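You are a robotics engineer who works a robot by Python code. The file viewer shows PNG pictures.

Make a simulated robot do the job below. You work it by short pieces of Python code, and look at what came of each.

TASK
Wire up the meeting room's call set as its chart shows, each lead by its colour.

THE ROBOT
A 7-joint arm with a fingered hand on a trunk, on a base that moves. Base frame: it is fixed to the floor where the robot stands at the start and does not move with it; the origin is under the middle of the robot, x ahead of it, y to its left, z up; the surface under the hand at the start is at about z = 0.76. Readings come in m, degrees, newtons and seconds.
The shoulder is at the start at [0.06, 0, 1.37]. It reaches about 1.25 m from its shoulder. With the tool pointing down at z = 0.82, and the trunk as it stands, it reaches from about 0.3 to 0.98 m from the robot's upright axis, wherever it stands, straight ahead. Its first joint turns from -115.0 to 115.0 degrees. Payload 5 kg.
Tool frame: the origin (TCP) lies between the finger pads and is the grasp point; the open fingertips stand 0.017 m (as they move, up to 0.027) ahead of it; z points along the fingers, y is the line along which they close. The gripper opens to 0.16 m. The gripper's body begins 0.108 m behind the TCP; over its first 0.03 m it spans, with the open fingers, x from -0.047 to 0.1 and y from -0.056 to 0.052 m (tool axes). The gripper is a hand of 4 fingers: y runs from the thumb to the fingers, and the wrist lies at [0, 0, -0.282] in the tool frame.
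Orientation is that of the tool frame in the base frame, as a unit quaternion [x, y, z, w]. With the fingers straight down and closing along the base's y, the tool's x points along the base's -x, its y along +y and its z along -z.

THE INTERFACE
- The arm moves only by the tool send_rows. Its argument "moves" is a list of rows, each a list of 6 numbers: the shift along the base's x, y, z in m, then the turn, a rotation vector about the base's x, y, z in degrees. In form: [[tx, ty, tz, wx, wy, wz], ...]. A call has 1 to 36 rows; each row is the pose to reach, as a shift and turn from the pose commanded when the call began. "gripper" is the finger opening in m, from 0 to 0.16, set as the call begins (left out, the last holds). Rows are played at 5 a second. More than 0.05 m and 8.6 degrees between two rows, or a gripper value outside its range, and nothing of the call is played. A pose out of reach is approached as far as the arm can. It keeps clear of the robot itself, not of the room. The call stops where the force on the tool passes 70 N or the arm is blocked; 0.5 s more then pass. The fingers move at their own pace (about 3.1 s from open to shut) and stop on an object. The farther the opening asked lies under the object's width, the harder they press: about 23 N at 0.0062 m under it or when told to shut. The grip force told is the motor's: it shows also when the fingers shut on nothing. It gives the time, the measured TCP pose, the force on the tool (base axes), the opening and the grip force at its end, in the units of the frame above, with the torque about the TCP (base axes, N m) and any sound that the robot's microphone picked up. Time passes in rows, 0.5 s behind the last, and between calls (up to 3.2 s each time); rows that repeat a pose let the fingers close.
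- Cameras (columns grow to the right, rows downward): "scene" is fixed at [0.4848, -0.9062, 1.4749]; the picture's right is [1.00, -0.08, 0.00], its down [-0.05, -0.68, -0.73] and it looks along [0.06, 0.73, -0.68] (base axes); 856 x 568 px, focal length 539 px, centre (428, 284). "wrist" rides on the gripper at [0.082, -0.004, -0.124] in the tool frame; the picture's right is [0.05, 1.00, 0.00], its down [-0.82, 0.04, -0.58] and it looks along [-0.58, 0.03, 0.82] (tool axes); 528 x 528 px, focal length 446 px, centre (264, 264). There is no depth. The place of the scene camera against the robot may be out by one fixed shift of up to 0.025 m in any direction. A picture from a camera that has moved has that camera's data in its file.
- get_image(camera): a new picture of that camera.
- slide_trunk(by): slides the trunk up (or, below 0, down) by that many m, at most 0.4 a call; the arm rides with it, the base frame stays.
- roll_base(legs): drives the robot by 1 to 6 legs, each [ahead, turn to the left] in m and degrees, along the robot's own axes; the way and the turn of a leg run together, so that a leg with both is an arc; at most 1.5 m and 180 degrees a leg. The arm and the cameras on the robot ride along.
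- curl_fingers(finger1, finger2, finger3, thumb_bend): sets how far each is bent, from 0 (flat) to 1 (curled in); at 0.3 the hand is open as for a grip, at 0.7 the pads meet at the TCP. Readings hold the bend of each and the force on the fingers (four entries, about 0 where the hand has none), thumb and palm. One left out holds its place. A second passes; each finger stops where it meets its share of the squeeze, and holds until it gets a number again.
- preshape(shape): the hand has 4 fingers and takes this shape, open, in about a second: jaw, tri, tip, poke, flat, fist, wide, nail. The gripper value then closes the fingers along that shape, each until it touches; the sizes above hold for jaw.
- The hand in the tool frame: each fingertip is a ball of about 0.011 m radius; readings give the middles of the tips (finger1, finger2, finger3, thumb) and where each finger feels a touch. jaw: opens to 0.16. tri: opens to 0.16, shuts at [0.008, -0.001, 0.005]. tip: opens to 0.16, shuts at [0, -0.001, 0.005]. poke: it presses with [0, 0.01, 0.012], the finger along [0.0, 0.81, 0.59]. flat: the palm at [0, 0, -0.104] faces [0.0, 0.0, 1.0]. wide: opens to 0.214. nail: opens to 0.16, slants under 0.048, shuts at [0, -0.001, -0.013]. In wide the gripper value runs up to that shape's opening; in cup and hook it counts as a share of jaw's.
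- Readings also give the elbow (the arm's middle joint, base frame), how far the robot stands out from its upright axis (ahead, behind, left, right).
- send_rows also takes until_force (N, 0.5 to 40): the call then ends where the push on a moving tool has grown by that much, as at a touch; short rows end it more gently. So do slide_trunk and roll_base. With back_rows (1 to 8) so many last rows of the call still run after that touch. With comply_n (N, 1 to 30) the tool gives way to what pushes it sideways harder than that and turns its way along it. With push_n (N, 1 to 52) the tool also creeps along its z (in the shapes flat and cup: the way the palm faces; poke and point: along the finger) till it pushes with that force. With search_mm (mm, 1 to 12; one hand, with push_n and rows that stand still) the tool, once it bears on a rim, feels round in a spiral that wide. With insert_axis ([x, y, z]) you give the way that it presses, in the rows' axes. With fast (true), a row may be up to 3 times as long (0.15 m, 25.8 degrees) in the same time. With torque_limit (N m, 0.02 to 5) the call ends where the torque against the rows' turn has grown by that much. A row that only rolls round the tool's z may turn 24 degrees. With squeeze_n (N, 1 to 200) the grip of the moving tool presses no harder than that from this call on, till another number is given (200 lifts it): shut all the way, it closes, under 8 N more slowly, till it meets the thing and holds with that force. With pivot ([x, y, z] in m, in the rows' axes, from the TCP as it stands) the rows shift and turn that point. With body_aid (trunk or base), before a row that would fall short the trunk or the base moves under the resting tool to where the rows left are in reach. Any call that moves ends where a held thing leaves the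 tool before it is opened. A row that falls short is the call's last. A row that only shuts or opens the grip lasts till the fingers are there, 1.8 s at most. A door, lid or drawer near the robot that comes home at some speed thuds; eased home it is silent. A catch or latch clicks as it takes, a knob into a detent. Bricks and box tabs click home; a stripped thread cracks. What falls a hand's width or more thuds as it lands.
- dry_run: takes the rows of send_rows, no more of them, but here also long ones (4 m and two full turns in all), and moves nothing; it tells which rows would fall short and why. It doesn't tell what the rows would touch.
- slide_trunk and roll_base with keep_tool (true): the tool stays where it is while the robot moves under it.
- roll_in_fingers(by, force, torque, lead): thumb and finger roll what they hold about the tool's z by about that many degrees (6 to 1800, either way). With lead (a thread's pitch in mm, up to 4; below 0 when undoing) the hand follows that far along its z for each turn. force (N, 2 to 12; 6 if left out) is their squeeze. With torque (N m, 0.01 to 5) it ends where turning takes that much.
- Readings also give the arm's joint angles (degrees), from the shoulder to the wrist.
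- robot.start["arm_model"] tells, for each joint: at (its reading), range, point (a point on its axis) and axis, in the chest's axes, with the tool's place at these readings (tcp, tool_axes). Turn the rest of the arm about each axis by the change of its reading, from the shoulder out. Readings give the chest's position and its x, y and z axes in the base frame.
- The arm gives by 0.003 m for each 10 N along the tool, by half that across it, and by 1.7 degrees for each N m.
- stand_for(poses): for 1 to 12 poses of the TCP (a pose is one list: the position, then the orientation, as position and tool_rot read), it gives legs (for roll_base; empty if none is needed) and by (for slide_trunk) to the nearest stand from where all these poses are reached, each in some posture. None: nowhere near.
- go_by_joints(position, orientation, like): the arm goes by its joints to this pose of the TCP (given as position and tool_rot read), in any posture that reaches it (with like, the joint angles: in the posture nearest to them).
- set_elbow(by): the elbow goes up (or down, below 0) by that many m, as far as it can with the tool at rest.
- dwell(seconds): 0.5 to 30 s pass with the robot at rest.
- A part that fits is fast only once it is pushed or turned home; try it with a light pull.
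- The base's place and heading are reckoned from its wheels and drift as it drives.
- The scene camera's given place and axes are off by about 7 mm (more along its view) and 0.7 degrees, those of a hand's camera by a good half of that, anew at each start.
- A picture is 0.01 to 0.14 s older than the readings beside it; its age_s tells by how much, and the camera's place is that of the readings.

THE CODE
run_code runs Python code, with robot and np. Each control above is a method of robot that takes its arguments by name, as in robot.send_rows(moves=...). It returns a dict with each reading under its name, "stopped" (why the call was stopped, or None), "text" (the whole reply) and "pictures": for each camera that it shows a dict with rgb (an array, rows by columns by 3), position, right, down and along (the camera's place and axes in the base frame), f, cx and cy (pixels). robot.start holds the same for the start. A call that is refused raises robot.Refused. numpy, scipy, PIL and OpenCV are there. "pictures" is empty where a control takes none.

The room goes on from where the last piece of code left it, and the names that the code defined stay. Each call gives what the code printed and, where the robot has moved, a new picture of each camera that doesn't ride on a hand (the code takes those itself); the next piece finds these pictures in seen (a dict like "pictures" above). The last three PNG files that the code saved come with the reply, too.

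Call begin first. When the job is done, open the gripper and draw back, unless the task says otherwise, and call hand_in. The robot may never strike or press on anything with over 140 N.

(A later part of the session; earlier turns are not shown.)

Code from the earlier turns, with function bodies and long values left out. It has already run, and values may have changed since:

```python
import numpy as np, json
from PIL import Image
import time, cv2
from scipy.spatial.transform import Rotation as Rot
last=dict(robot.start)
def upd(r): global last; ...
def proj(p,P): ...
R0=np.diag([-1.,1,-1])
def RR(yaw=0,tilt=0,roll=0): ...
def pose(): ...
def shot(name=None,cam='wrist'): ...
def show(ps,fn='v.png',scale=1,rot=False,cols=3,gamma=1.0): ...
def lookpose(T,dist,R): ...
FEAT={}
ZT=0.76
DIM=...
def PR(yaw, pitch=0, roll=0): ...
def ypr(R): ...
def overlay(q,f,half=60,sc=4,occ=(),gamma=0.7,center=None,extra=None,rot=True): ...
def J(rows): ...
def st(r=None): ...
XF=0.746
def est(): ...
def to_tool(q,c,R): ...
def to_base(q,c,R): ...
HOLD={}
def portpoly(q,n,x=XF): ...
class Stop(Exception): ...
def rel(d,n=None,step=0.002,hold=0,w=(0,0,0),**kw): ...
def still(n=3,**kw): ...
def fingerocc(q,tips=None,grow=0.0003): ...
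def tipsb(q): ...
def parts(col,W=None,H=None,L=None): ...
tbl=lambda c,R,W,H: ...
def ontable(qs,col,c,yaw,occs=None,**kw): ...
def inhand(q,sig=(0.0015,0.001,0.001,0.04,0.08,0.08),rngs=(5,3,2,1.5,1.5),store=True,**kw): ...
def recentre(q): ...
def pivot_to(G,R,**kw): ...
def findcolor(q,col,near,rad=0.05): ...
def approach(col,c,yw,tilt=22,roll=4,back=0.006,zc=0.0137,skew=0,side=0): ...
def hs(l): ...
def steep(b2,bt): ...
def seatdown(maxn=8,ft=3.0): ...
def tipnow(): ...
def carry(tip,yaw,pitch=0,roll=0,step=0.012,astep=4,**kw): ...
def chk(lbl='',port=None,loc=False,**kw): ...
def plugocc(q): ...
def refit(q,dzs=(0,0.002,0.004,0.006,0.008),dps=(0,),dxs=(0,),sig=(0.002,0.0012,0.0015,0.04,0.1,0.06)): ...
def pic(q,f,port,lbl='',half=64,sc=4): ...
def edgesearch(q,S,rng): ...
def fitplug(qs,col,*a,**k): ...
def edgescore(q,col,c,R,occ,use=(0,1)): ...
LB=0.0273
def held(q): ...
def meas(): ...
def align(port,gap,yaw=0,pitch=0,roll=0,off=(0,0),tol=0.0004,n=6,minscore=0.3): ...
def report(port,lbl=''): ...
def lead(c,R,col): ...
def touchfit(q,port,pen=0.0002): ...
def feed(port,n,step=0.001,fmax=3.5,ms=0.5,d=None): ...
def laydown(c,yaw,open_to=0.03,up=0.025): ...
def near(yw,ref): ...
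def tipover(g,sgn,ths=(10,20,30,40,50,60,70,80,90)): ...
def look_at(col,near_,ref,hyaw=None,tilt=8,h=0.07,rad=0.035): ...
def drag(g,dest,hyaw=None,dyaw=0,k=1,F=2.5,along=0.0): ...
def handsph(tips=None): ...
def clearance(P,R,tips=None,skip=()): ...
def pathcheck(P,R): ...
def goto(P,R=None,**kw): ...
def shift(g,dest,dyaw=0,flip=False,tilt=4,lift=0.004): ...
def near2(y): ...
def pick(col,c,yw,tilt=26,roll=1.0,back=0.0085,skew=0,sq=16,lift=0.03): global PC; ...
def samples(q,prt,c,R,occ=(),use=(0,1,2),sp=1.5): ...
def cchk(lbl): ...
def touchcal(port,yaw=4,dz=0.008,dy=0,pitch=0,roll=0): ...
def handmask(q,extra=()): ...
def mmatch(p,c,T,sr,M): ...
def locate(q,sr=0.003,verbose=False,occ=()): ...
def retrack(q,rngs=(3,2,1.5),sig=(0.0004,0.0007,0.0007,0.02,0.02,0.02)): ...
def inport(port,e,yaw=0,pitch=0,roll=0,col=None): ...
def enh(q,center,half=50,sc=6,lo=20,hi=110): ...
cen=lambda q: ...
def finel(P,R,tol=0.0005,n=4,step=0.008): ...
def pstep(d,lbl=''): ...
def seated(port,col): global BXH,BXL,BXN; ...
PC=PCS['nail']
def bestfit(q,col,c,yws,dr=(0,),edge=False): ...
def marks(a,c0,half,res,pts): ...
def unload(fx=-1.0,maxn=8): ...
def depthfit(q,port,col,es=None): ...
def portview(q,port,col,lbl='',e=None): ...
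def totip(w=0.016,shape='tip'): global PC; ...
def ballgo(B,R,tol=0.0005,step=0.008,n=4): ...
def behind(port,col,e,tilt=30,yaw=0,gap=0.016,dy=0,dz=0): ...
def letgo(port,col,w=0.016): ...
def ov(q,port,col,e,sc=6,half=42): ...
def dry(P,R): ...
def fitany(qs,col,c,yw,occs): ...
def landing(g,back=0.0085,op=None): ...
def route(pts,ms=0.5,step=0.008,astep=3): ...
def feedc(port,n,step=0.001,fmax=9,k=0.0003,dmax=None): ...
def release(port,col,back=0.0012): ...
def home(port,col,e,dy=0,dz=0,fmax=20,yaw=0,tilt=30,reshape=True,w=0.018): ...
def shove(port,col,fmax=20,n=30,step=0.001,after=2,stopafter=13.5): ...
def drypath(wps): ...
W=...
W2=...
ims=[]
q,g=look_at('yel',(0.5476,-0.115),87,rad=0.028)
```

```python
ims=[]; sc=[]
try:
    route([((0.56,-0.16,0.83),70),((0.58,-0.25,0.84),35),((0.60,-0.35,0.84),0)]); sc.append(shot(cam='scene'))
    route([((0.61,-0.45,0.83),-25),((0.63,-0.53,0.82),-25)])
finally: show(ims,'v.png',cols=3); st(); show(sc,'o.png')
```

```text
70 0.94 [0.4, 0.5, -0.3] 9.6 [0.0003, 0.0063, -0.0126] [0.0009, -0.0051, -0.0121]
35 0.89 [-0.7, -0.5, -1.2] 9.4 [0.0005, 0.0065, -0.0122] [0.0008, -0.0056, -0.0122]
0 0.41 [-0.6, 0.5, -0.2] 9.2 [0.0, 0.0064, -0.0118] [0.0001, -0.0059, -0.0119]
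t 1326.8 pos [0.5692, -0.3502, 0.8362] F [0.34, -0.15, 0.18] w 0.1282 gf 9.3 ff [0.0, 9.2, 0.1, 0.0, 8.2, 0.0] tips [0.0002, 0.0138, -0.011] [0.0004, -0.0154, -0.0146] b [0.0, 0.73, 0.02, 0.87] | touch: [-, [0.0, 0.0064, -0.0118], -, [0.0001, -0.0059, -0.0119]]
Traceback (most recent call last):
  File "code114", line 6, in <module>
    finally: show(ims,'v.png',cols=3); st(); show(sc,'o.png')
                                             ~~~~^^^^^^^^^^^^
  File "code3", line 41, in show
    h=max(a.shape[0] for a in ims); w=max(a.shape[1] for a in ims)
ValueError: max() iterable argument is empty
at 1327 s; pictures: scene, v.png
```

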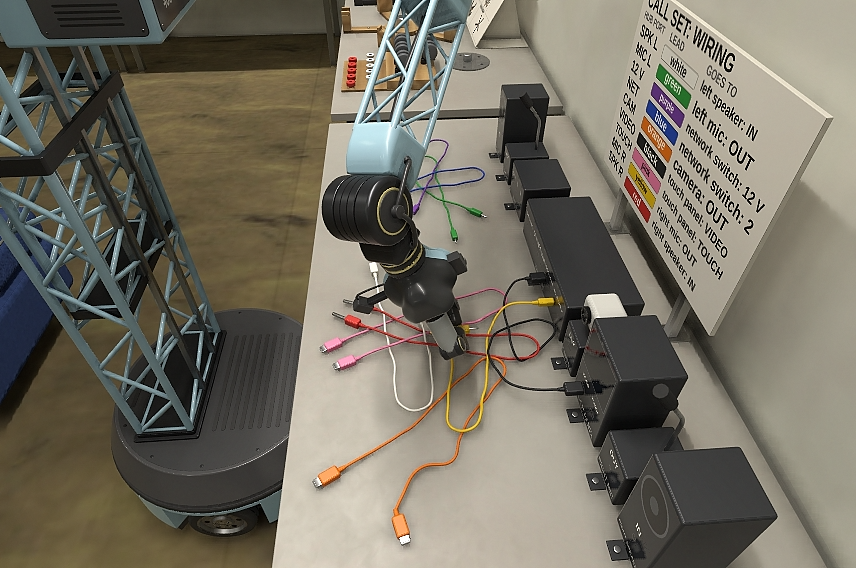

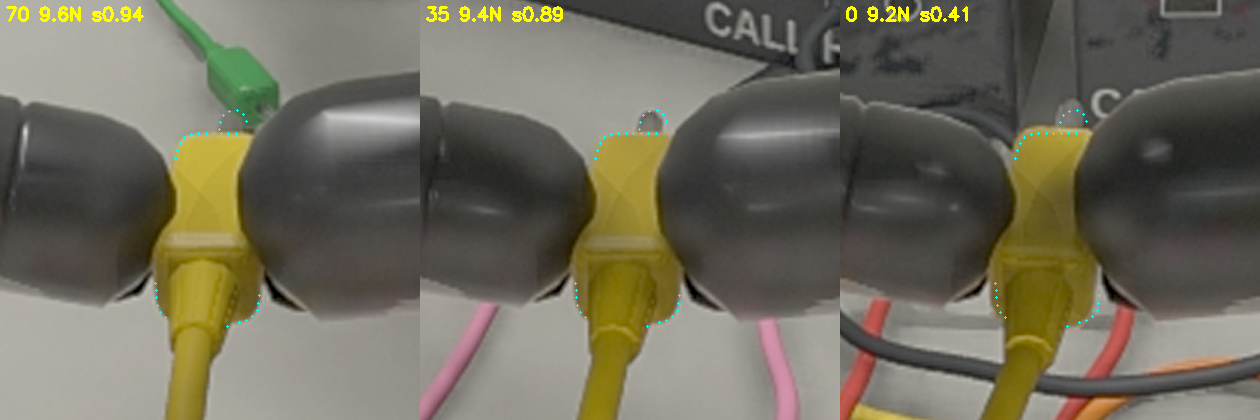

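```python
ims=[]
q=est(); f=retrack(q,rngs=(5,3,2,1.5),sig=(0.0004,0.0007,0.0007,0.02,0.06,0.02)); cchk('re')
s=shot(cam='scene')
def zoom(s,x0,y0,x1,y1,sc=3): return cv2.resize(s['rgb'][y0:y1,x0:x1],None,fx=sc,fy=sc,interpolation=cv2.INTER_CUBIC)
show([ims[0],q['rgb'][::-1,::-1],zoom(s,350,260,560,470)],'v.png',cols=3)
```

```text
inhand tip [ 0.5976 -0.3506  0.8436] ypr [-1.2  5.4  1.3] rel hand [ -3.8 -20.3  -3.7] balls in plug [[-6.3, 13.5, 5.8], [-6.0, -15.8, 7.9]] rms 0.23 47
re 0.92 [-0.6, 0.5, -0.2] 9.2 [0.0, 0.0064, -0.0118] [0.0001, -0.0059, -0.0119]
at 1328 s; pictures: v.png
```

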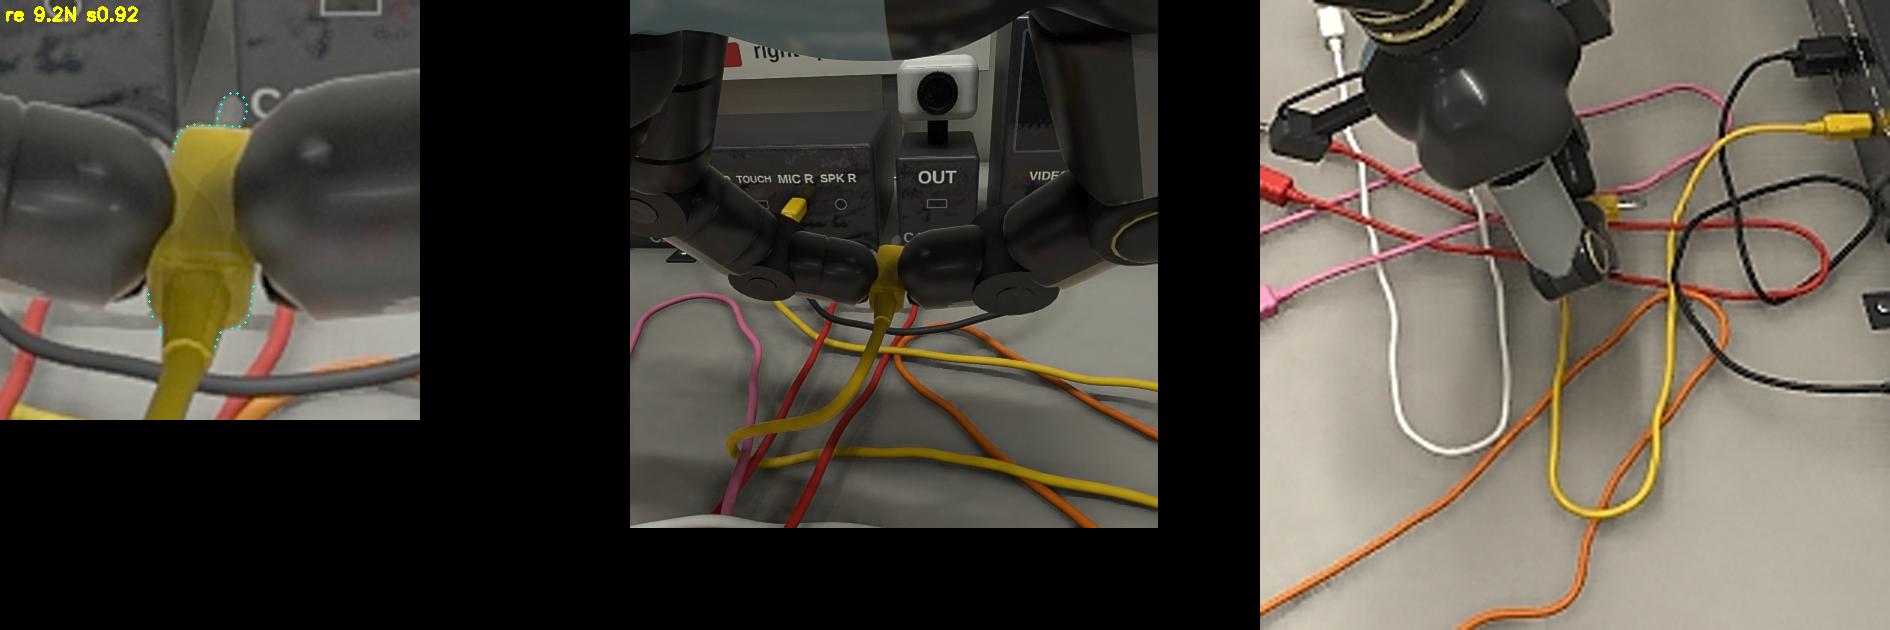

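```python
ims=[]; sc=[]
def route(pts,ms=0.5,step=0.008,astep=3,scene=False):
    for p in pts:
        tip,yw=p[:2]; carry(tip,yw,*p[2:],hold=2,step=step,astep=astep); s=cchk(str(yw))
        if s<0.72:
            q=est(); retrack(q,rngs=(5,3,2,1.5),sig=(0.0004,0.0007,0.0007,0.02,0.06,0.03)); ims.pop(); s=cchk(str(yw)+' re')
        if scene: sc.append(shot(cam='scene'))
        if s<ms: raise Stop('plug moved in the grip')
try:
    route([((0.58,-0.39,0.815),-30,3),((0.565,-0.45,0.803),-60,3),((0.565,-0.51,0.803),-68,3),((0.58,-0.57,0.80),-65,3)],scene=True)
finally: show(ims,'v.png',cols=4); st(); show([zoom(s,310,250,630,560,2) for s in sc[1:]],'o.png')
```

```text
-30 0.61 [0.1, -0.3, 0.3] 8.7 [0.0025, 0.0076, -0.0077] [0.0001, -0.0058, -0.0092]
inhand tip [ 0.5814 -0.3879  0.8146] ypr [-29.5   2.1   1.1] rel hand [ -3.1 -21.4  -2.3] balls in plug [[-5.9, 13.4, 5.9], [-6.0, -15.9, 8.6]] rms 0.28 47
-30 re 0.87 [0.1, -0.3, 0.3] 8.7 [0.0025, 0.0076, -0.0077] [0.0001, -0.0058, -0.0092]
-60 0.8 [-0.7, 0.8, 0.7] 8.7 [0.0018, 0.0068, -0.0079] [0.0001, -0.0058, -0.0096]
-68 0.72 [-1.1, -0.1, -0.6] 8.7 [0.0019, 0.0063, -0.0079] [0.0001, -0.0063, -0.009]
-65 0.84 [-0.2, 0.8, 0.3] 8.7 [0.0024, 0.0072, -0.0079] [-0.0006, -0.0064, -0.009]
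t 1337.0 pos [0.5688, -0.5445, 0.7929] F [0.09, 1.38, -0.17] w 0.1282 gf 8.8 ff [0.1, 8.7, 0.1, 0.1, 8.1, 0.0] tips [0.0002, 0.0138, -0.011] [0.0, -0.0151, -0.0152] b [0.0, 0.73, 0.02, 0.88] | touch: [-, [0.0024, 0.0072, -0.0079], -, [-0.0006, -0.0064, -0.009]]
at 1337 s; pictures: scene, v.png, o.png
```

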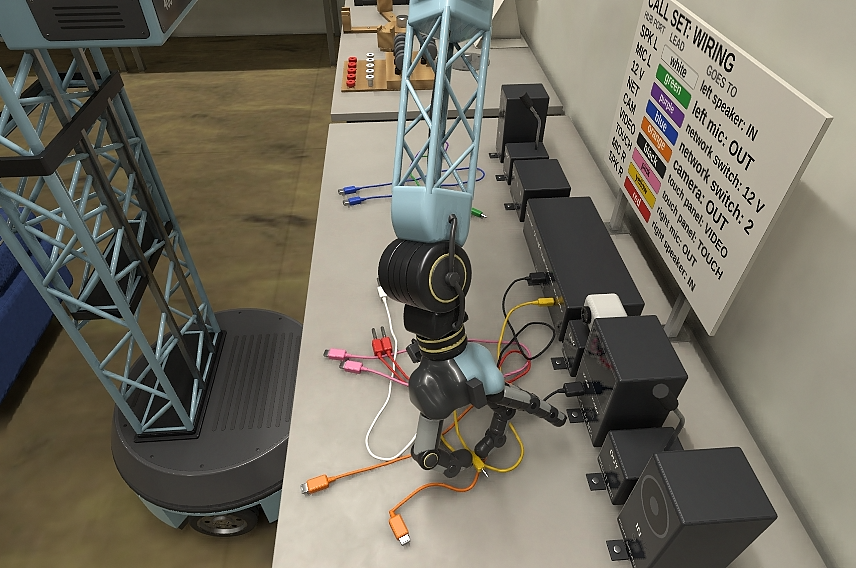

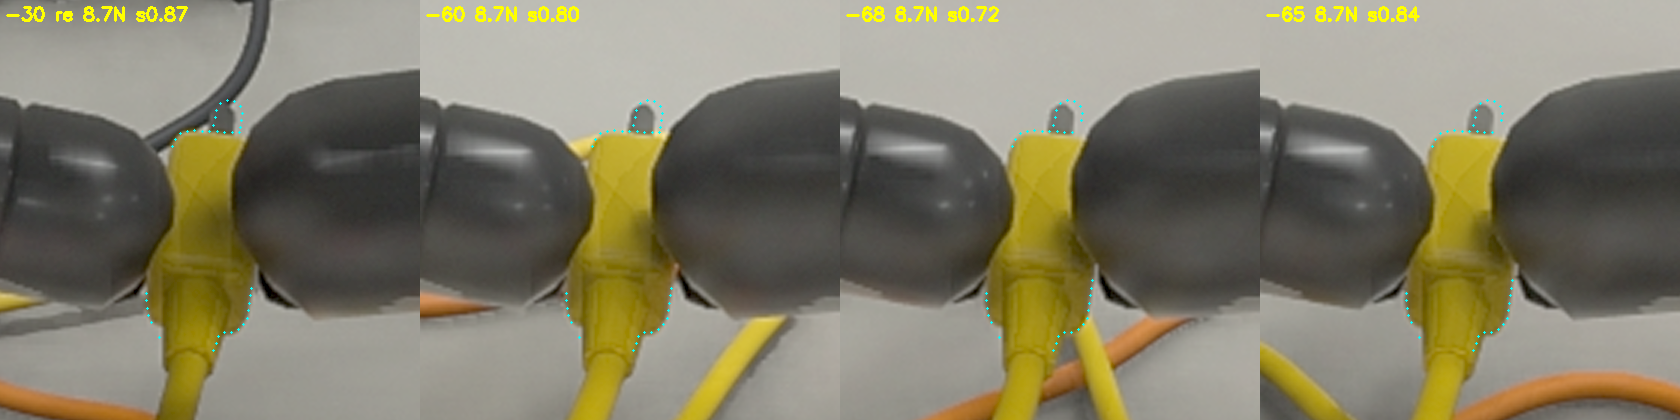

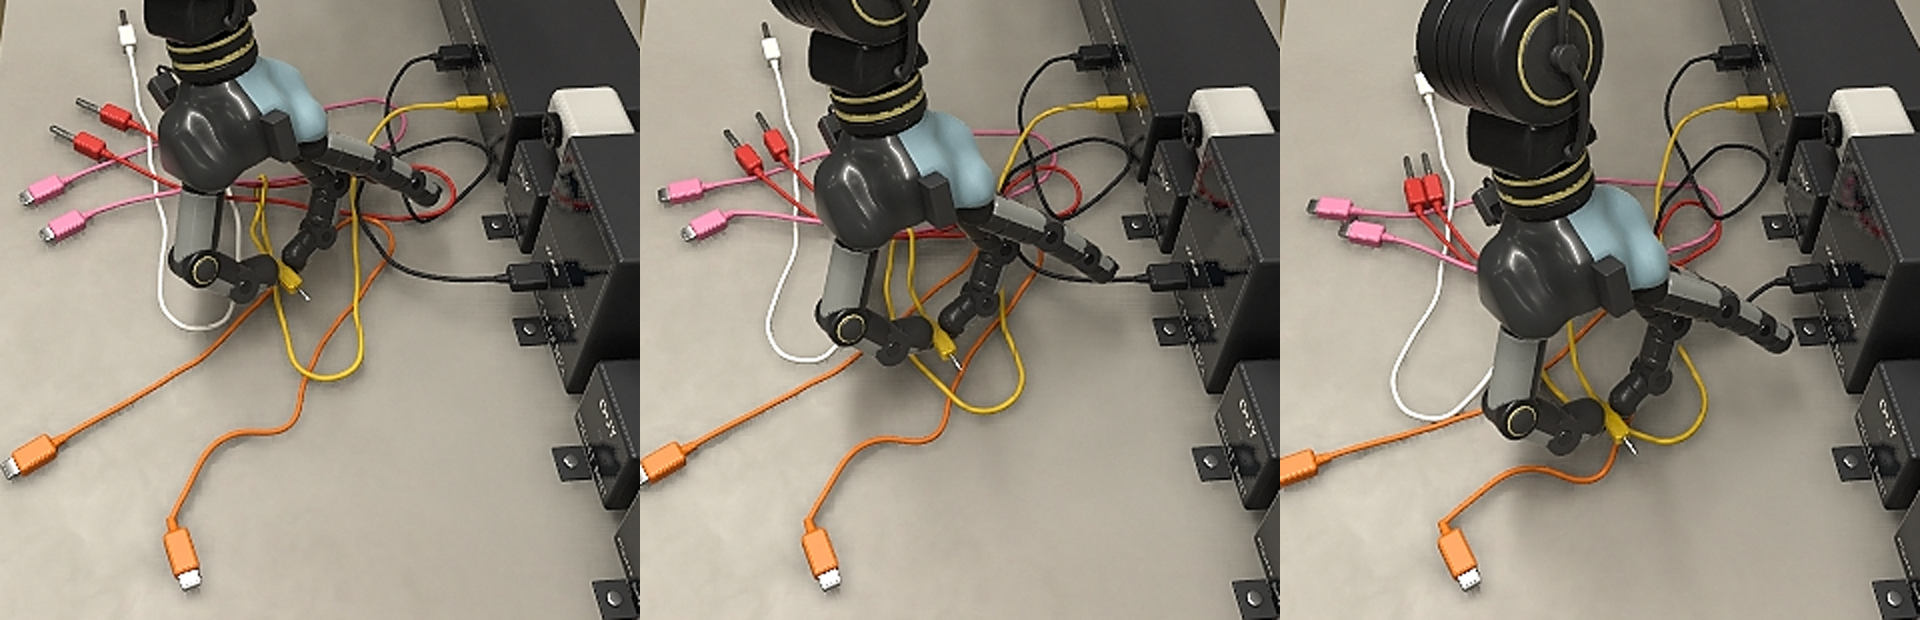

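```python
ims=[]; sc=[]
try:
    route([((0.625,-0.595,0.80),-48,3),((0.675,-0.615,0.80),-25,3),((0.718,-0.60,0.803),-8,2),((0.715,-0.5695,0.807),0,0)],scene=True,step=0.006)
finally: show(ims,'v.png',cols=4); st(); show([zoom(s,290,250,610,560,2) for s in sc[1:]],'o.png')
```

```text
-48 0.84 [-0.7, 0.0, -0.5] 8.7 [0.0019, 0.0067, -0.008] [-0.0001, -0.0059, -0.0091]
-25 0.85 [-0.5, 0.3, 0.0] 8.7 [0.0014, 0.0071, -0.0071] [-0.0009, -0.0058, -0.0088]
-8 0.85 [-0.8, 0.6, -0.3] 8.6 [0.0018, 0.0069, -0.0086] [-0.0001, -0.0066, -0.0078]
0 0.72 [0.3, 0.4, 0.6] 8.3 [0.0019, 0.0075, -0.0086] [-0.0006, -0.007, -0.0081]
t 1345.1 pos [0.6849, -0.5703, 0.8029] F [0.23, 0.17, -0.07] w 0.1281 gf 8.1 ff [0.0, 8.3, 0.0, 0.1, 8.3, 0.0] tips [0.0002, 0.0138, -0.011] [0.0, -0.0151, -0.0152] b [0.0, 0.73, 0.02, 0.88] | touch: [-, [0.0019, 0.0075, -0.0086], -, [-0.0006, -0.007, -0.0081]]
at 1345 s; pictures: scene, v.png, o.png
```

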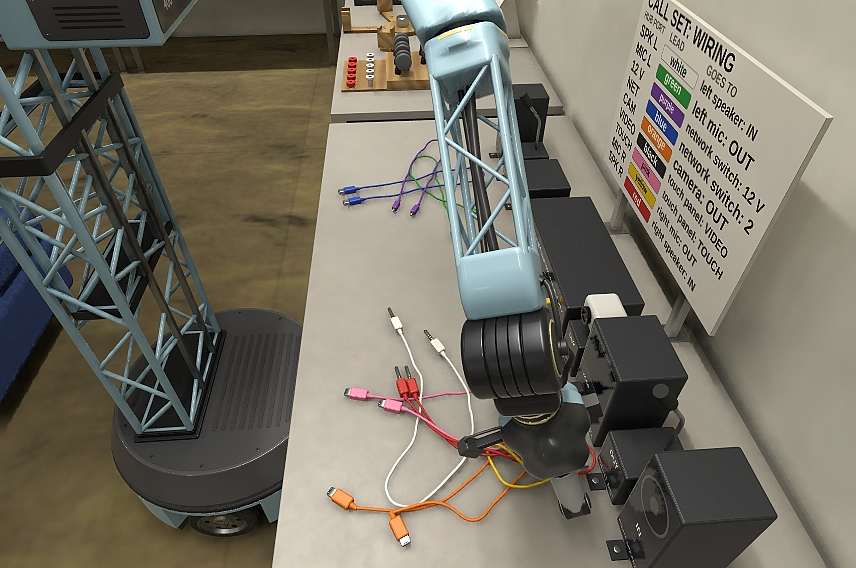

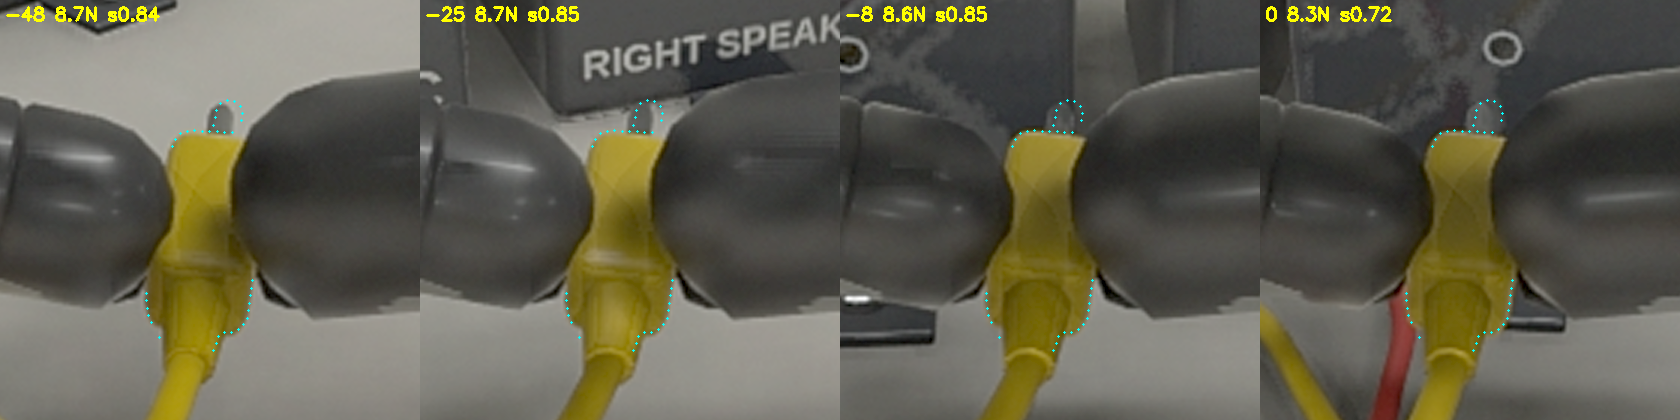

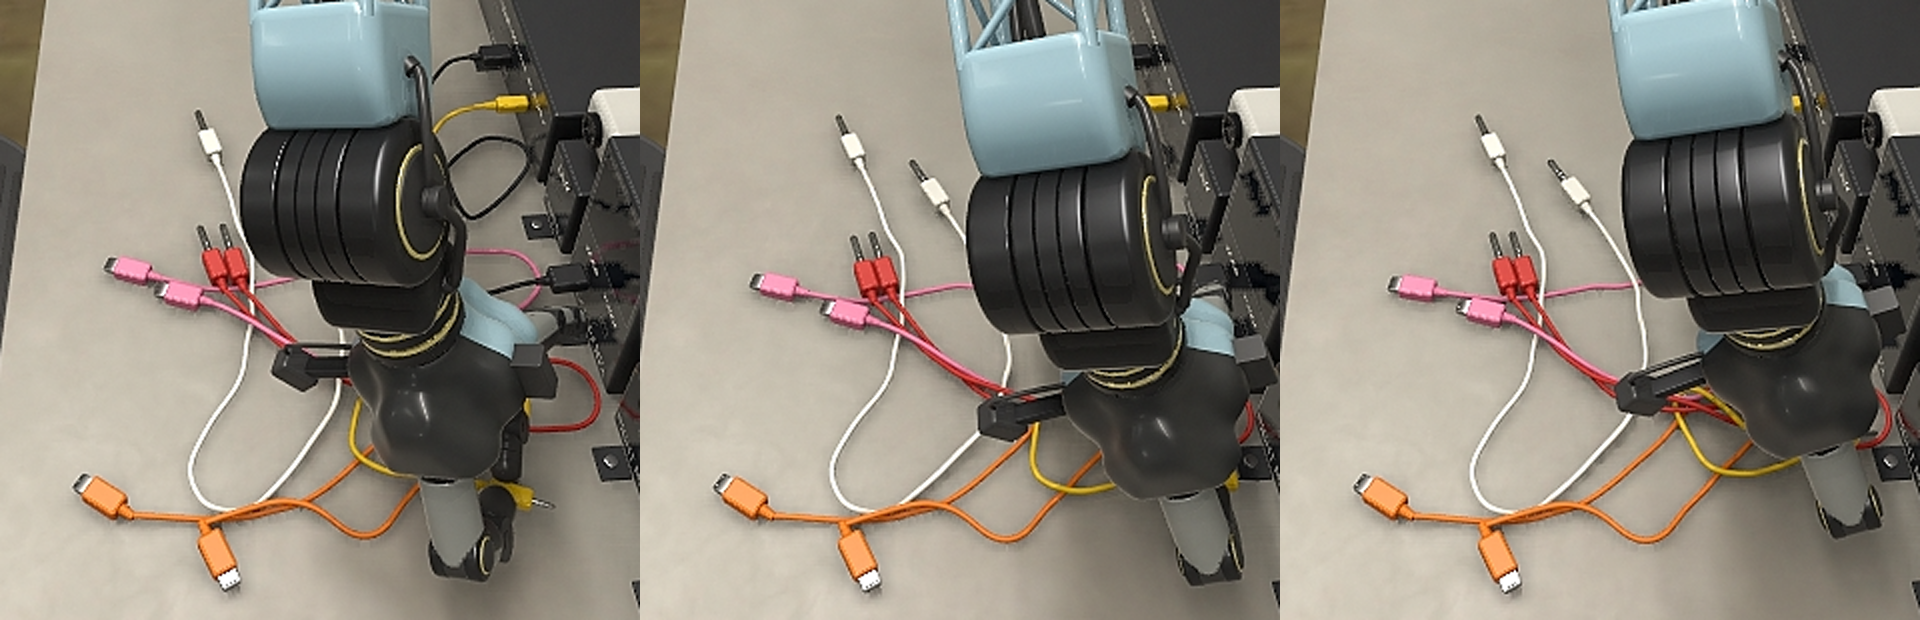

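```python
ims=[]
def multifit(q,dys=(-4,0,4),dps=(-4,0,4),drs=(0,),keep=0.0003,show_=True):
    occ=fingerocc(q); c0,R0_=to_base(q,HOLD['c'],HOLD['R']); d0=np.linalg.norm(c0-q['position']); out=[]
    g=q['Pt']+q['Rt']@PC
    for dy in dys:
        for dp in dps:
            for dr in drs:
                Rn=R0_@PR(dy,dp,dr); cn=g+Rn@R0_.T@(c0-g) if dr==0 else c0
                try: f=fitplug([q],HOLD['col'],cn,Rn,[occ],sig=[0.0006,0.0008,0.0008,0.04,0.04,0.04],use=(0,1),rngs=(3,2,1.5,1.5),prior=lambda c,R,W,H:[(np.linalg.norm(c-q['position'])-d0)/keep])
                except Exception as e: continue
                f['score']=edgescore(q,HOLD['col'],f['c'],f['R'],occ); out.append(f)
    out.sort(key=lambda f:-f['score'])
    for f in out[:4]: print('  ',round(f['score'],3),round(f['rms'],2),f['c'],ypr(f['R']).round(1))
    f=out[0]; HOLD['c'],HOLD['R']=to_tool(q,f['c'],f['R']); f=held(q); tb=tipsb(q)
    print('tip',f['tip'],'rel hand',ypr(R0@HOLD['R']).round(1),'balls',np.round(1000*(tb[[1,3]]-f['c'])@f['R'],1).tolist())
    if show_: ims.append(overlay(q,f,50,6,occ,center=proj(q,f['c']),gamma=0.55))
    return f
q=est(); f=multifit(q,dys=(0,3,6),drs=(-4,0,4))
show(ims+[q['rgb'][::-1,::-1]],'v.png')
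```

```text
0.889 0.23 [ 0.6862 -0.5704  0.8067] [1.5 0.4 1.6]
   0.889 0.21 [ 0.6861 -0.5705  0.8068] [ 1.6 -0.   3.2]
   0.888 0.23 [ 0.6862 -0.5704  0.8067] [1.5 0.5 1.6]
   0.883 0.21 [ 0.6861 -0.5704  0.8069] [ 1.7 -0.4  1.7]
tip [ 0.7139 -0.5697  0.8069] rel hand [ -1.4 -20.8  -0.2] balls [[-5.5, 13.7, 5.8], [-6.1, -15.2, 10.0]]
at 1345 s; pictures: v.png
```

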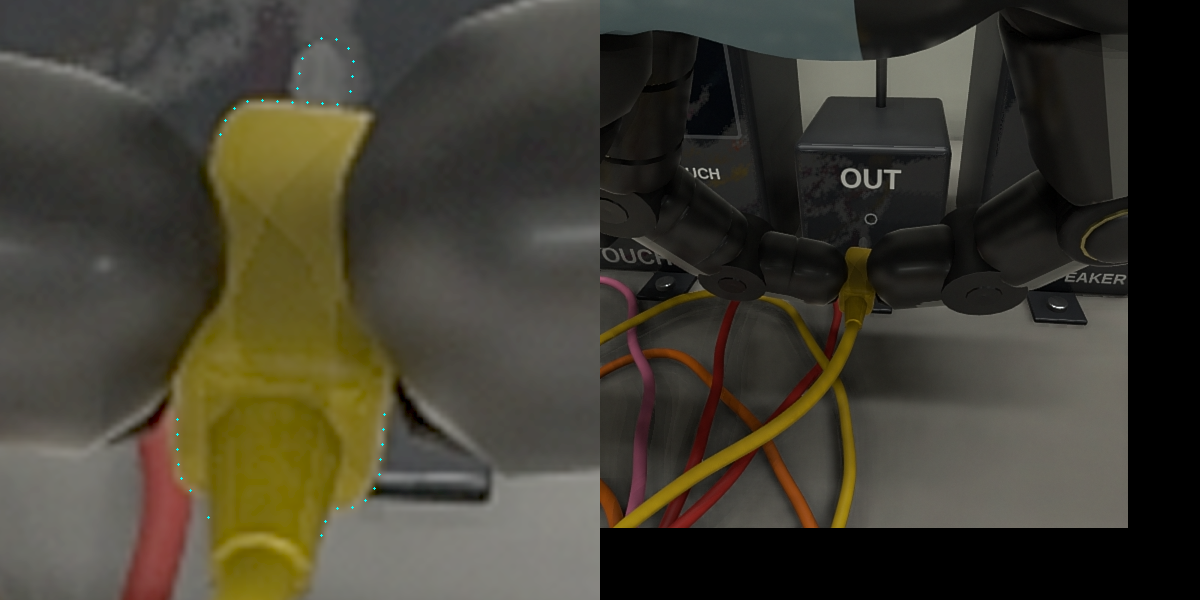

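```python
ims=[]
try:
    q,f=align('RM',0.008,yaw=2,roll=7,off=(-0.0002,0.0002),n=3,tol=0.001); multifit(q,dys=(0,2),dps=(-2,0,2),show_=False)
    q,f=align('RM',0.002,yaw=2,roll=7,off=(-0.0002,0.0002)); report('RM','al')
    q,f=feedc('RM',6,fmax=2.5)
finally: show(ims,'v.png',cols=3)
```

```text
align 1 [ 0.2  0.6 -0.4] [0.2 0.2 0.1] score 0.89
   0.93 0.25 [ 0.7101 -0.5711  0.8   ] [1.6 1.  8.2]
   0.93 0.25 [ 0.71   -0.5711  0.8   ] [1.5 0.9 8. ]
   0.927 0.25 [ 0.71   -0.5711  0.8001] [1.6 0.8 8. ]
   0.927 0.26 [ 0.71   -0.5711  0.8001] [1.7 0.8 8.1]
tip [ 0.7377 -0.5703  0.8005] rel hand [ -1.6 -19.9   1.1] balls [[-5.3, 13.8, 5.7], [-5.8, -15.0, 10.6]]
 align 1 [-0.5 -0.3 -0.2] [0.1 0.2 0. ] score 0.9
al depth -1.5 dy 0.1 dz 0.4 ypr [2.  0.2 6.9] score 0.90 f3x 0.7424 F [-0.27, 0.08, -0.54] ff [0.0, 8.5, 0.0, 0.0, 8.0, 0.0]  
depth -0.5 dy -0.4 dz 0.1 [-0.81, -0.09, 0.36] M [0.02, 0.02, 0.01] [8.6, 0.0, 0.0, 8.5] score 0.87  
depth 0.1 dy -0.2 dz 1.2 [-1.59, -1.18, 0.32] M [-0.01, -0.01, -0.07] [8.5, 0.0, 0.0, 10.3] score 0.87  
depth 1.3 dy -0.4 dz 0.7 [-1.49, -0.7, 0.4] M [0.02, -0.02, -0.04] [8.5, 0.1, 0.1, 9.3] score 0.86  
depth 1.5 dy -0.7 dz 0.8 [-2.55, -0.77, 0.18] M [0.03, 0.01, -0.03] [8.5, 0.0, 0.0, 9.3] score 0.85
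at 1352 s; pictures: scene, v.png
```

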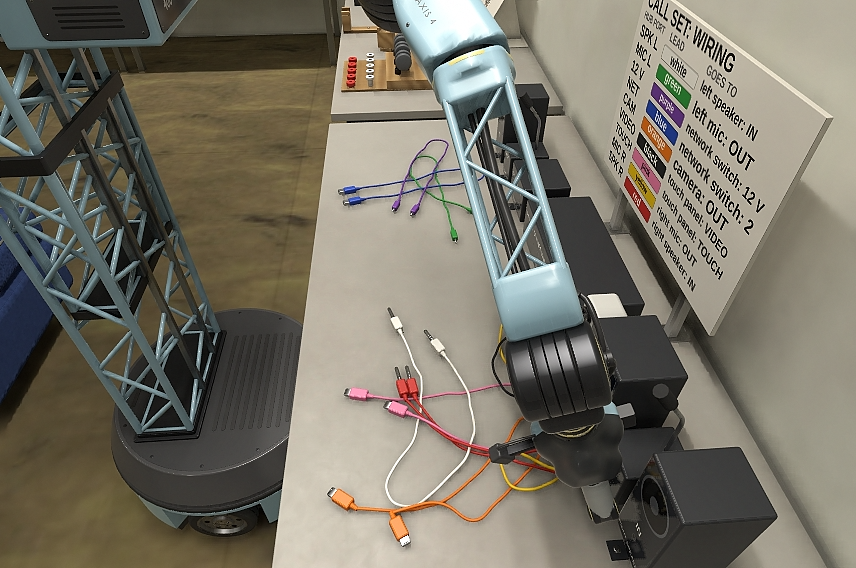

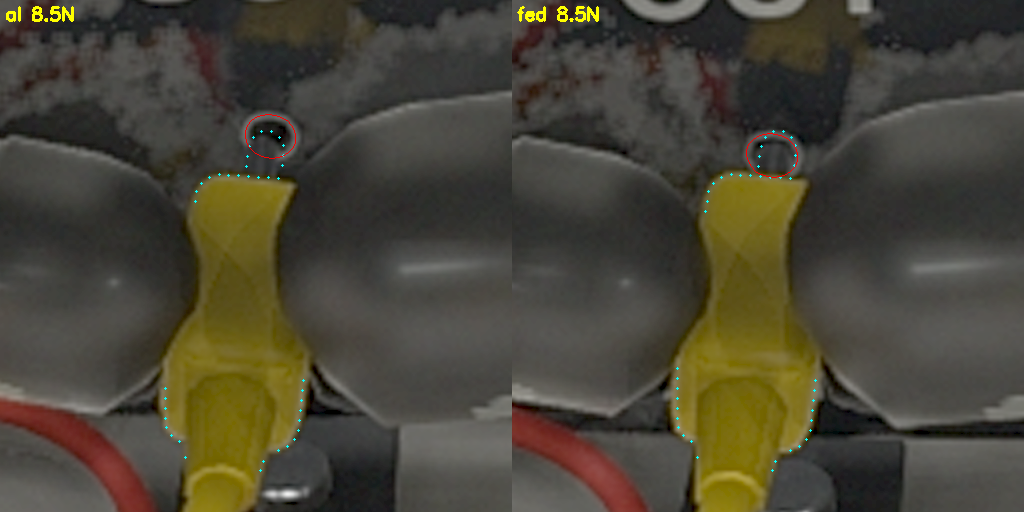

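```python
ims=[]
q,f=feedc('RM',9,fmax=7)
show(ims,'v.png',cols=3)
```

```text
depth 2.7 dy -0.9 dz 0.3 [-4.11, -0.45, 0.57] M [0.0, -0.04, 0.0] [8.6, 0.2, 0.0, 8.6] score 0.82  
depth 3.0 dy -0.8 dz 0.2 [-4.67, -0.69, 0.63] M [0.01, -0.04, 0.04] [8.7, 0.5, 0.1, 9.1] score 0.80  
depth 4.4 dy -0.6 dz 0.5 [-5.51, -1.51, 0.34] M [0.1, -0.11, 0.25] [8.6, 2.3, 0.0, 10.4] score 0.82  
depth 4.6 dy -0.5 dz 0.6 [-5.91, -1.64, 0.64] M [0.12, -0.11, 0.27] [8.7, 2.7, 0.0, 10.5] score 0.83  
depth 6.0 dy -1.2 dz 0.6 [-6.89, -0.2, 0.06] M [0.04, -0.07, 0.13] [8.5, 1.0, 0.0, 8.8] score 0.69  
depth 6.3 dy -1.5 dz 0.6 [-7.72, 0.5, 0.7] M [-0.04, -0.05, 0.09] [9.0, 0.8, 0.1, 8.1] score 0.62
at 1358 s; pictures: scene, v.png
```

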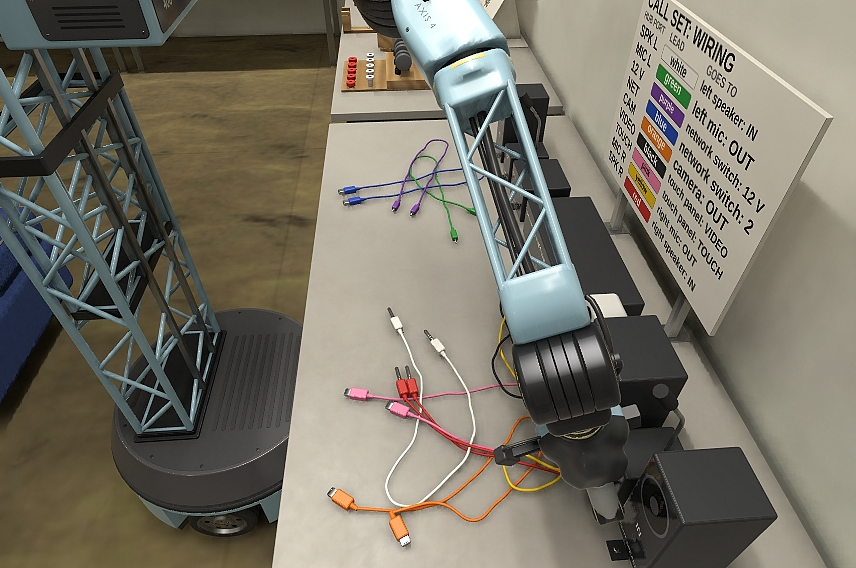

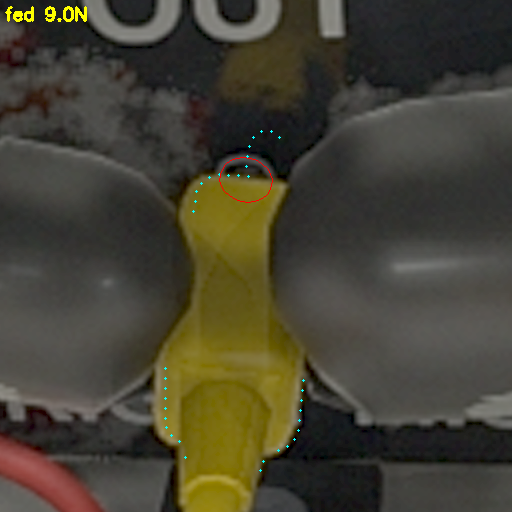

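```python
ims=[]
e,s=release('RM','yel',back=0.001)
show(ims+[est()['rgb'][::-1,::-1]],'v.png',cols=3)
```

```text
opened [-4.56, 0.61, 1.21] [0.0, 0.1, 4.2, 0.0, 0.1, 0.0]
released depth 6.5 score 0.69
at 1364 s; pictures: scene, v.png
```

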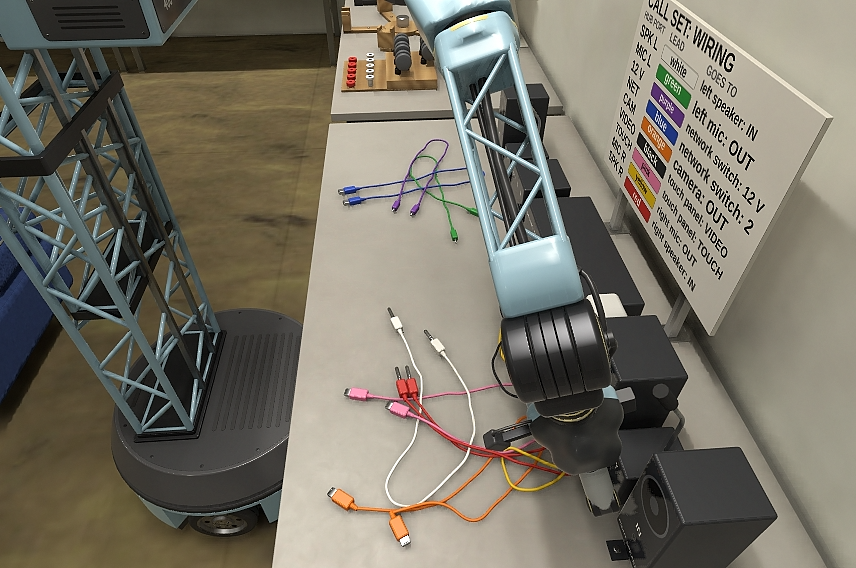

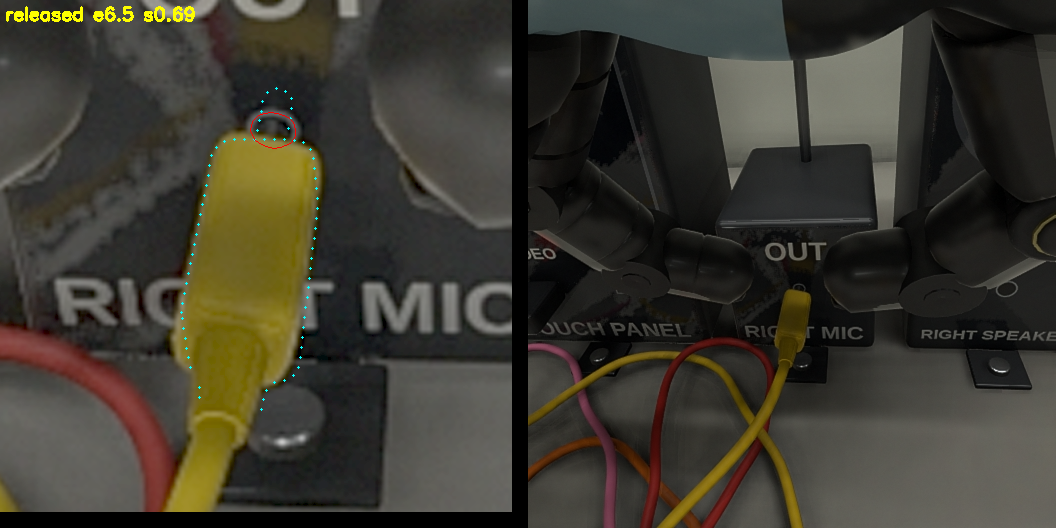

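```python
ims=[]
def behind(port,col,e,tilt=30,yaw=0,gap=0.016,dy=0,dz=0,roll=3):
    X=FEAT[port]['X']; xr=XF+e-DIM[col][2][0]-LB; R=RR(yaw,tilt,roll); B=np.array([xr-gap,X[1]+dy,X[2]+dz])
    goto(B+[-0.004,0,0.028]-R@PC,R,step=0.015,hold=1)
    q=locate(est()); portview(q,port,col,'above')
    goto(B+[-0.002,0,0.006]-R@PC,R,step=0.006)
    q=ballgo(B,R); print('balls',tipsb(q)[[1,3]].round(4).tolist(),last['mean force']); return q
try: print(home('RM','yel',0.0065,dy=0.0012))
finally: show(ims,'v.png',cols=3)
```

```text
above depth 7.5 score 0.72
balls [[0.695, -0.5485, 0.8002], [0.6951, -0.5899, 0.799]] [-0.1, -0.1, -0.1]
behind depth 7.0 score 0.7
closed [-1.07, 0.18, 0.07] [0.1, 0.1, 0.1, 0.0, 0.2, 0.0]
ball x 0.6948 dy 0.3 dz 0.3 [-2.96, 0.16, 0.19] [0.4, 0.0, 0.0, 0.4]  
ball x 0.6949 dy 0.6 dz 0.0 [-3.22, -0.12, 0.28] [0.3, 0.1, 0.0, 0.5]  
ball x 0.6951 dy 0.3 dz -0.3 [-4.95, -0.06, 0.01] [0.4, 0.0, 0.0, 0.6]  
ball x 0.6954 dy 0.5 dz -0.5 [-6.33, 0.36, -0.06] [0.7, 0.1, 0.1, 0.8]  
ball x 0.6959 dy 0.8 dz 0.0 [-6.73, 0.25, -0.27] [0.7, 0.0, 0.0, 1.0]  
ball x 0.6964 dy 0.8 dz -0.4 [-8.86, -0.26, -0.33] [0.8, 0.0, 0.0, 1.1]  
ball x 0.6965 dy 0.8 dz -0.4 [-8.19, 0.06, 0.4] [0.8, 0.0, 0.1, 1.2]  
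ball x 0.6975 dy -0.5 dz 0.5 [-9.4, 0.15, -0.13] [1.2, 0.0, 0.1, 1.1]  
ball x 0.6979 dy -0.1 dz -0.3 [-10.98, 0.32, 0.84] [1.3, 0.0, 0.0, 1.3]  
ball x 0.6982 dy 0.3 dz -0.6 [-12.22, 0.08, 0.7] [1.4, 0.0, 0.0, 1.8]  
ball x 0.6987 dy -0.5 dz -0.2 [-12.17, 0.57, 0.3] [1.6, 0.0, 0.0, 1.6]  
ball x 0.6992 dy -0.3 dz -0.6 [-13.81, 0.0, 0.92] [2.1, 0.0, 0.0, 2.3]  
ball x 0.7019 dy -0.0 dz 0.4 [-10.1, 0.05, 0.72] [1.7, 0.0, 0.0, 1.7] snap 
ball x 0.7026 dy -0.1 dz 0.2 [-11.03, 0.2, 0.73] [2.3, 0.0, 0.1, 1.9]  
ball x 0.7028 dy 0.1 dz 0.0 [-12.29, -0.55, 1.22] [2.2, 0.0, 0.1, 2.4]  
ball x 0.7031 dy 0.1 dz -0.0 [-14.44, -0.25, 1.55] [2.7, 0.0, 0.0, 2.9]  
pushed depth 12.5 score 0.63
unloaded [-0.53, -0.82, 1.27] [0.1, 0.5, 0.0, 0.1, 0.5, 0.0]
seat depth 14.0 score 0.67
True
at 1404 s; pictures: scene, v.png
```

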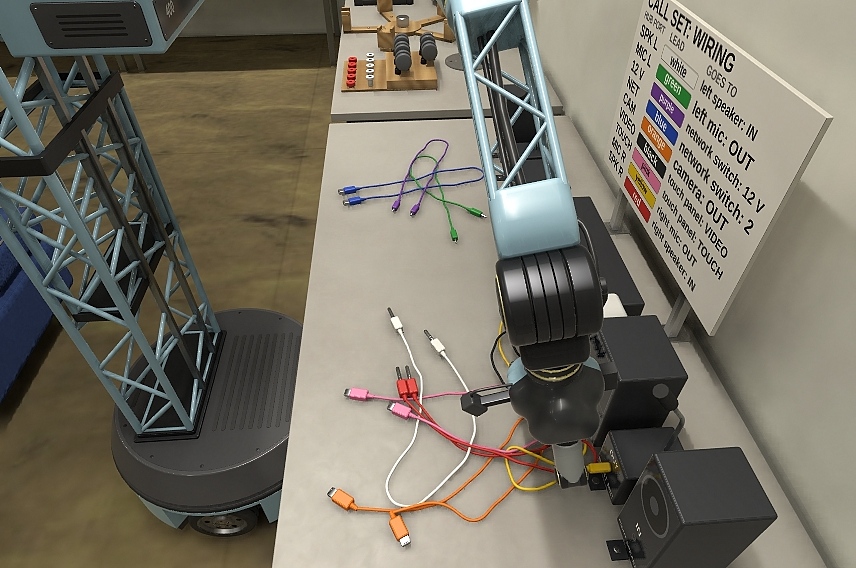

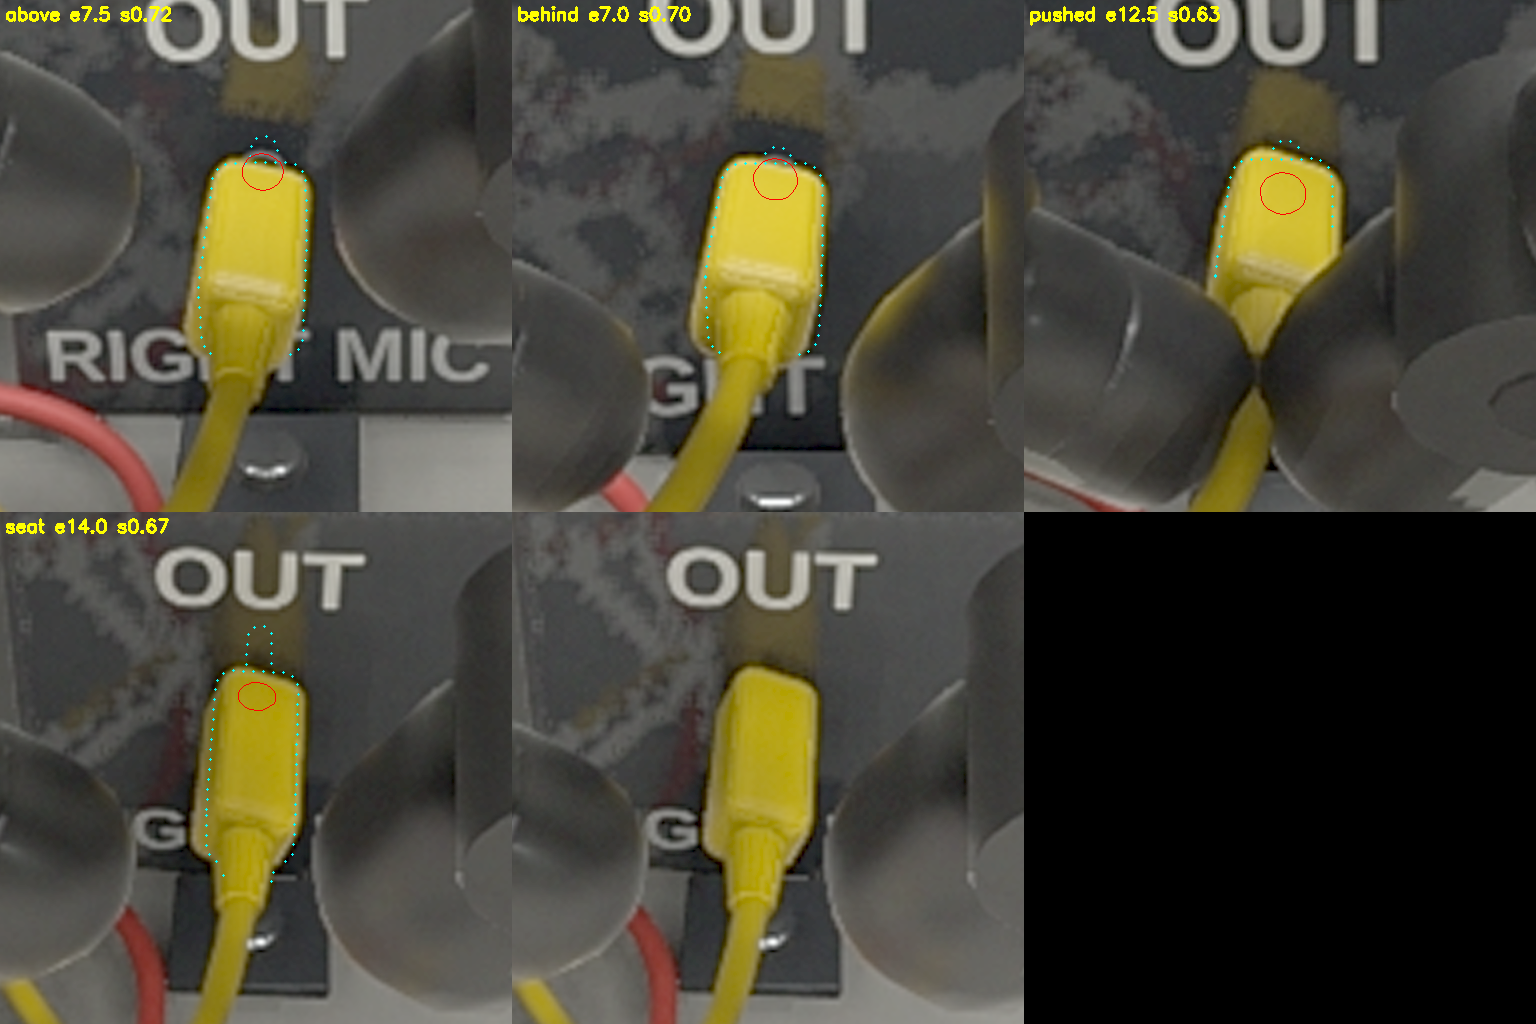

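```python
ims=[]
goto(np.array([0.58,-0.50,0.95]),RR(0,0,0),step=0.025)
upd(robot.preshape(shape='wide'))
def survey(cs,dist=0.30,tilt=-25):
    R=RR(0,tilt,0); Q=[]
    for c in cs:
        goto(lookpose([c[0],c[1],ZT],dist,R),R,step=0.035,hold=3); Q.append(est())
    return Q
def mosaic(Q,c,half,res=0.0004,z=ZT+0.004):
    N=int(round(2*half/res)); g=(N//2-np.arange(N))*res; Xg,Yg=np.meshgrid(c[0]+g,c[1]+g,indexing='ij'); P=np.stack([Xg,Yg,np.full_like(Xg,z)],-1).reshape(-1,3)
    out=np.zeros((N,N,3),np.uint8); best=np.full((N,N),1e9)
    for q in Q:
        uv=proj(q,P).reshape(N,N,2).astype(np.float32); a=cv2.remap(q['rgb'],uv[...,0],uv[...,1],cv2.INTER_CUBIC)
        d=np.hypot(uv[...,0]-264,(uv[...,1]-215)*1.15); bad=(uv[...,0]<2)|(uv[...,0]>525)|(uv[...,1]<2)|(uv[...,1]>440); d[bad]=1e9
        m=d<best; out[m]=a[m]; best[m]=d[m]
    for v in np.arange(-0.9,0.9,0.05):
        i=int(N//2-(v-c[0])/res); j=int(N//2-(v-c[1])/res)
        if 0<i<N: cv2.line(out,(0,i),(12,i),(0,0,255),1); cv2.putText(out,'%.2f'%v,(14,i+4),0,0.45,(0,0,255),1)
        if 0<j<N: cv2.line(out,(j,0),(j,12),(0,255,255),1); cv2.putText(out,'%.2f'%v,(j-20,26),0,0.45,(0,255,255),1)
    return out
Q=survey([(0.63,-0.55),(0.45,-0.55),(0.45,-0.36),(0.63,-0.36)])
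Image.fromarray(mosaic(Q,(0.54,-0.44),0.25)).save('o.png')
show([q['rgb'][::-1,::-1] for q in Q],'v.png',cols=2,scale=1.5)
```

```text
goto None pos [ 0.5769 -0.5009  0.9514] err 0.0035 0.26 F [1.0, 0.2, -0.6]
goto None pos [ 0.5946 -0.3646  0.8997] err 0.0035 0.13 F [0.0, -0.1, -0.6]
at 1414 s; pictures: scene, o.png, v.png
```

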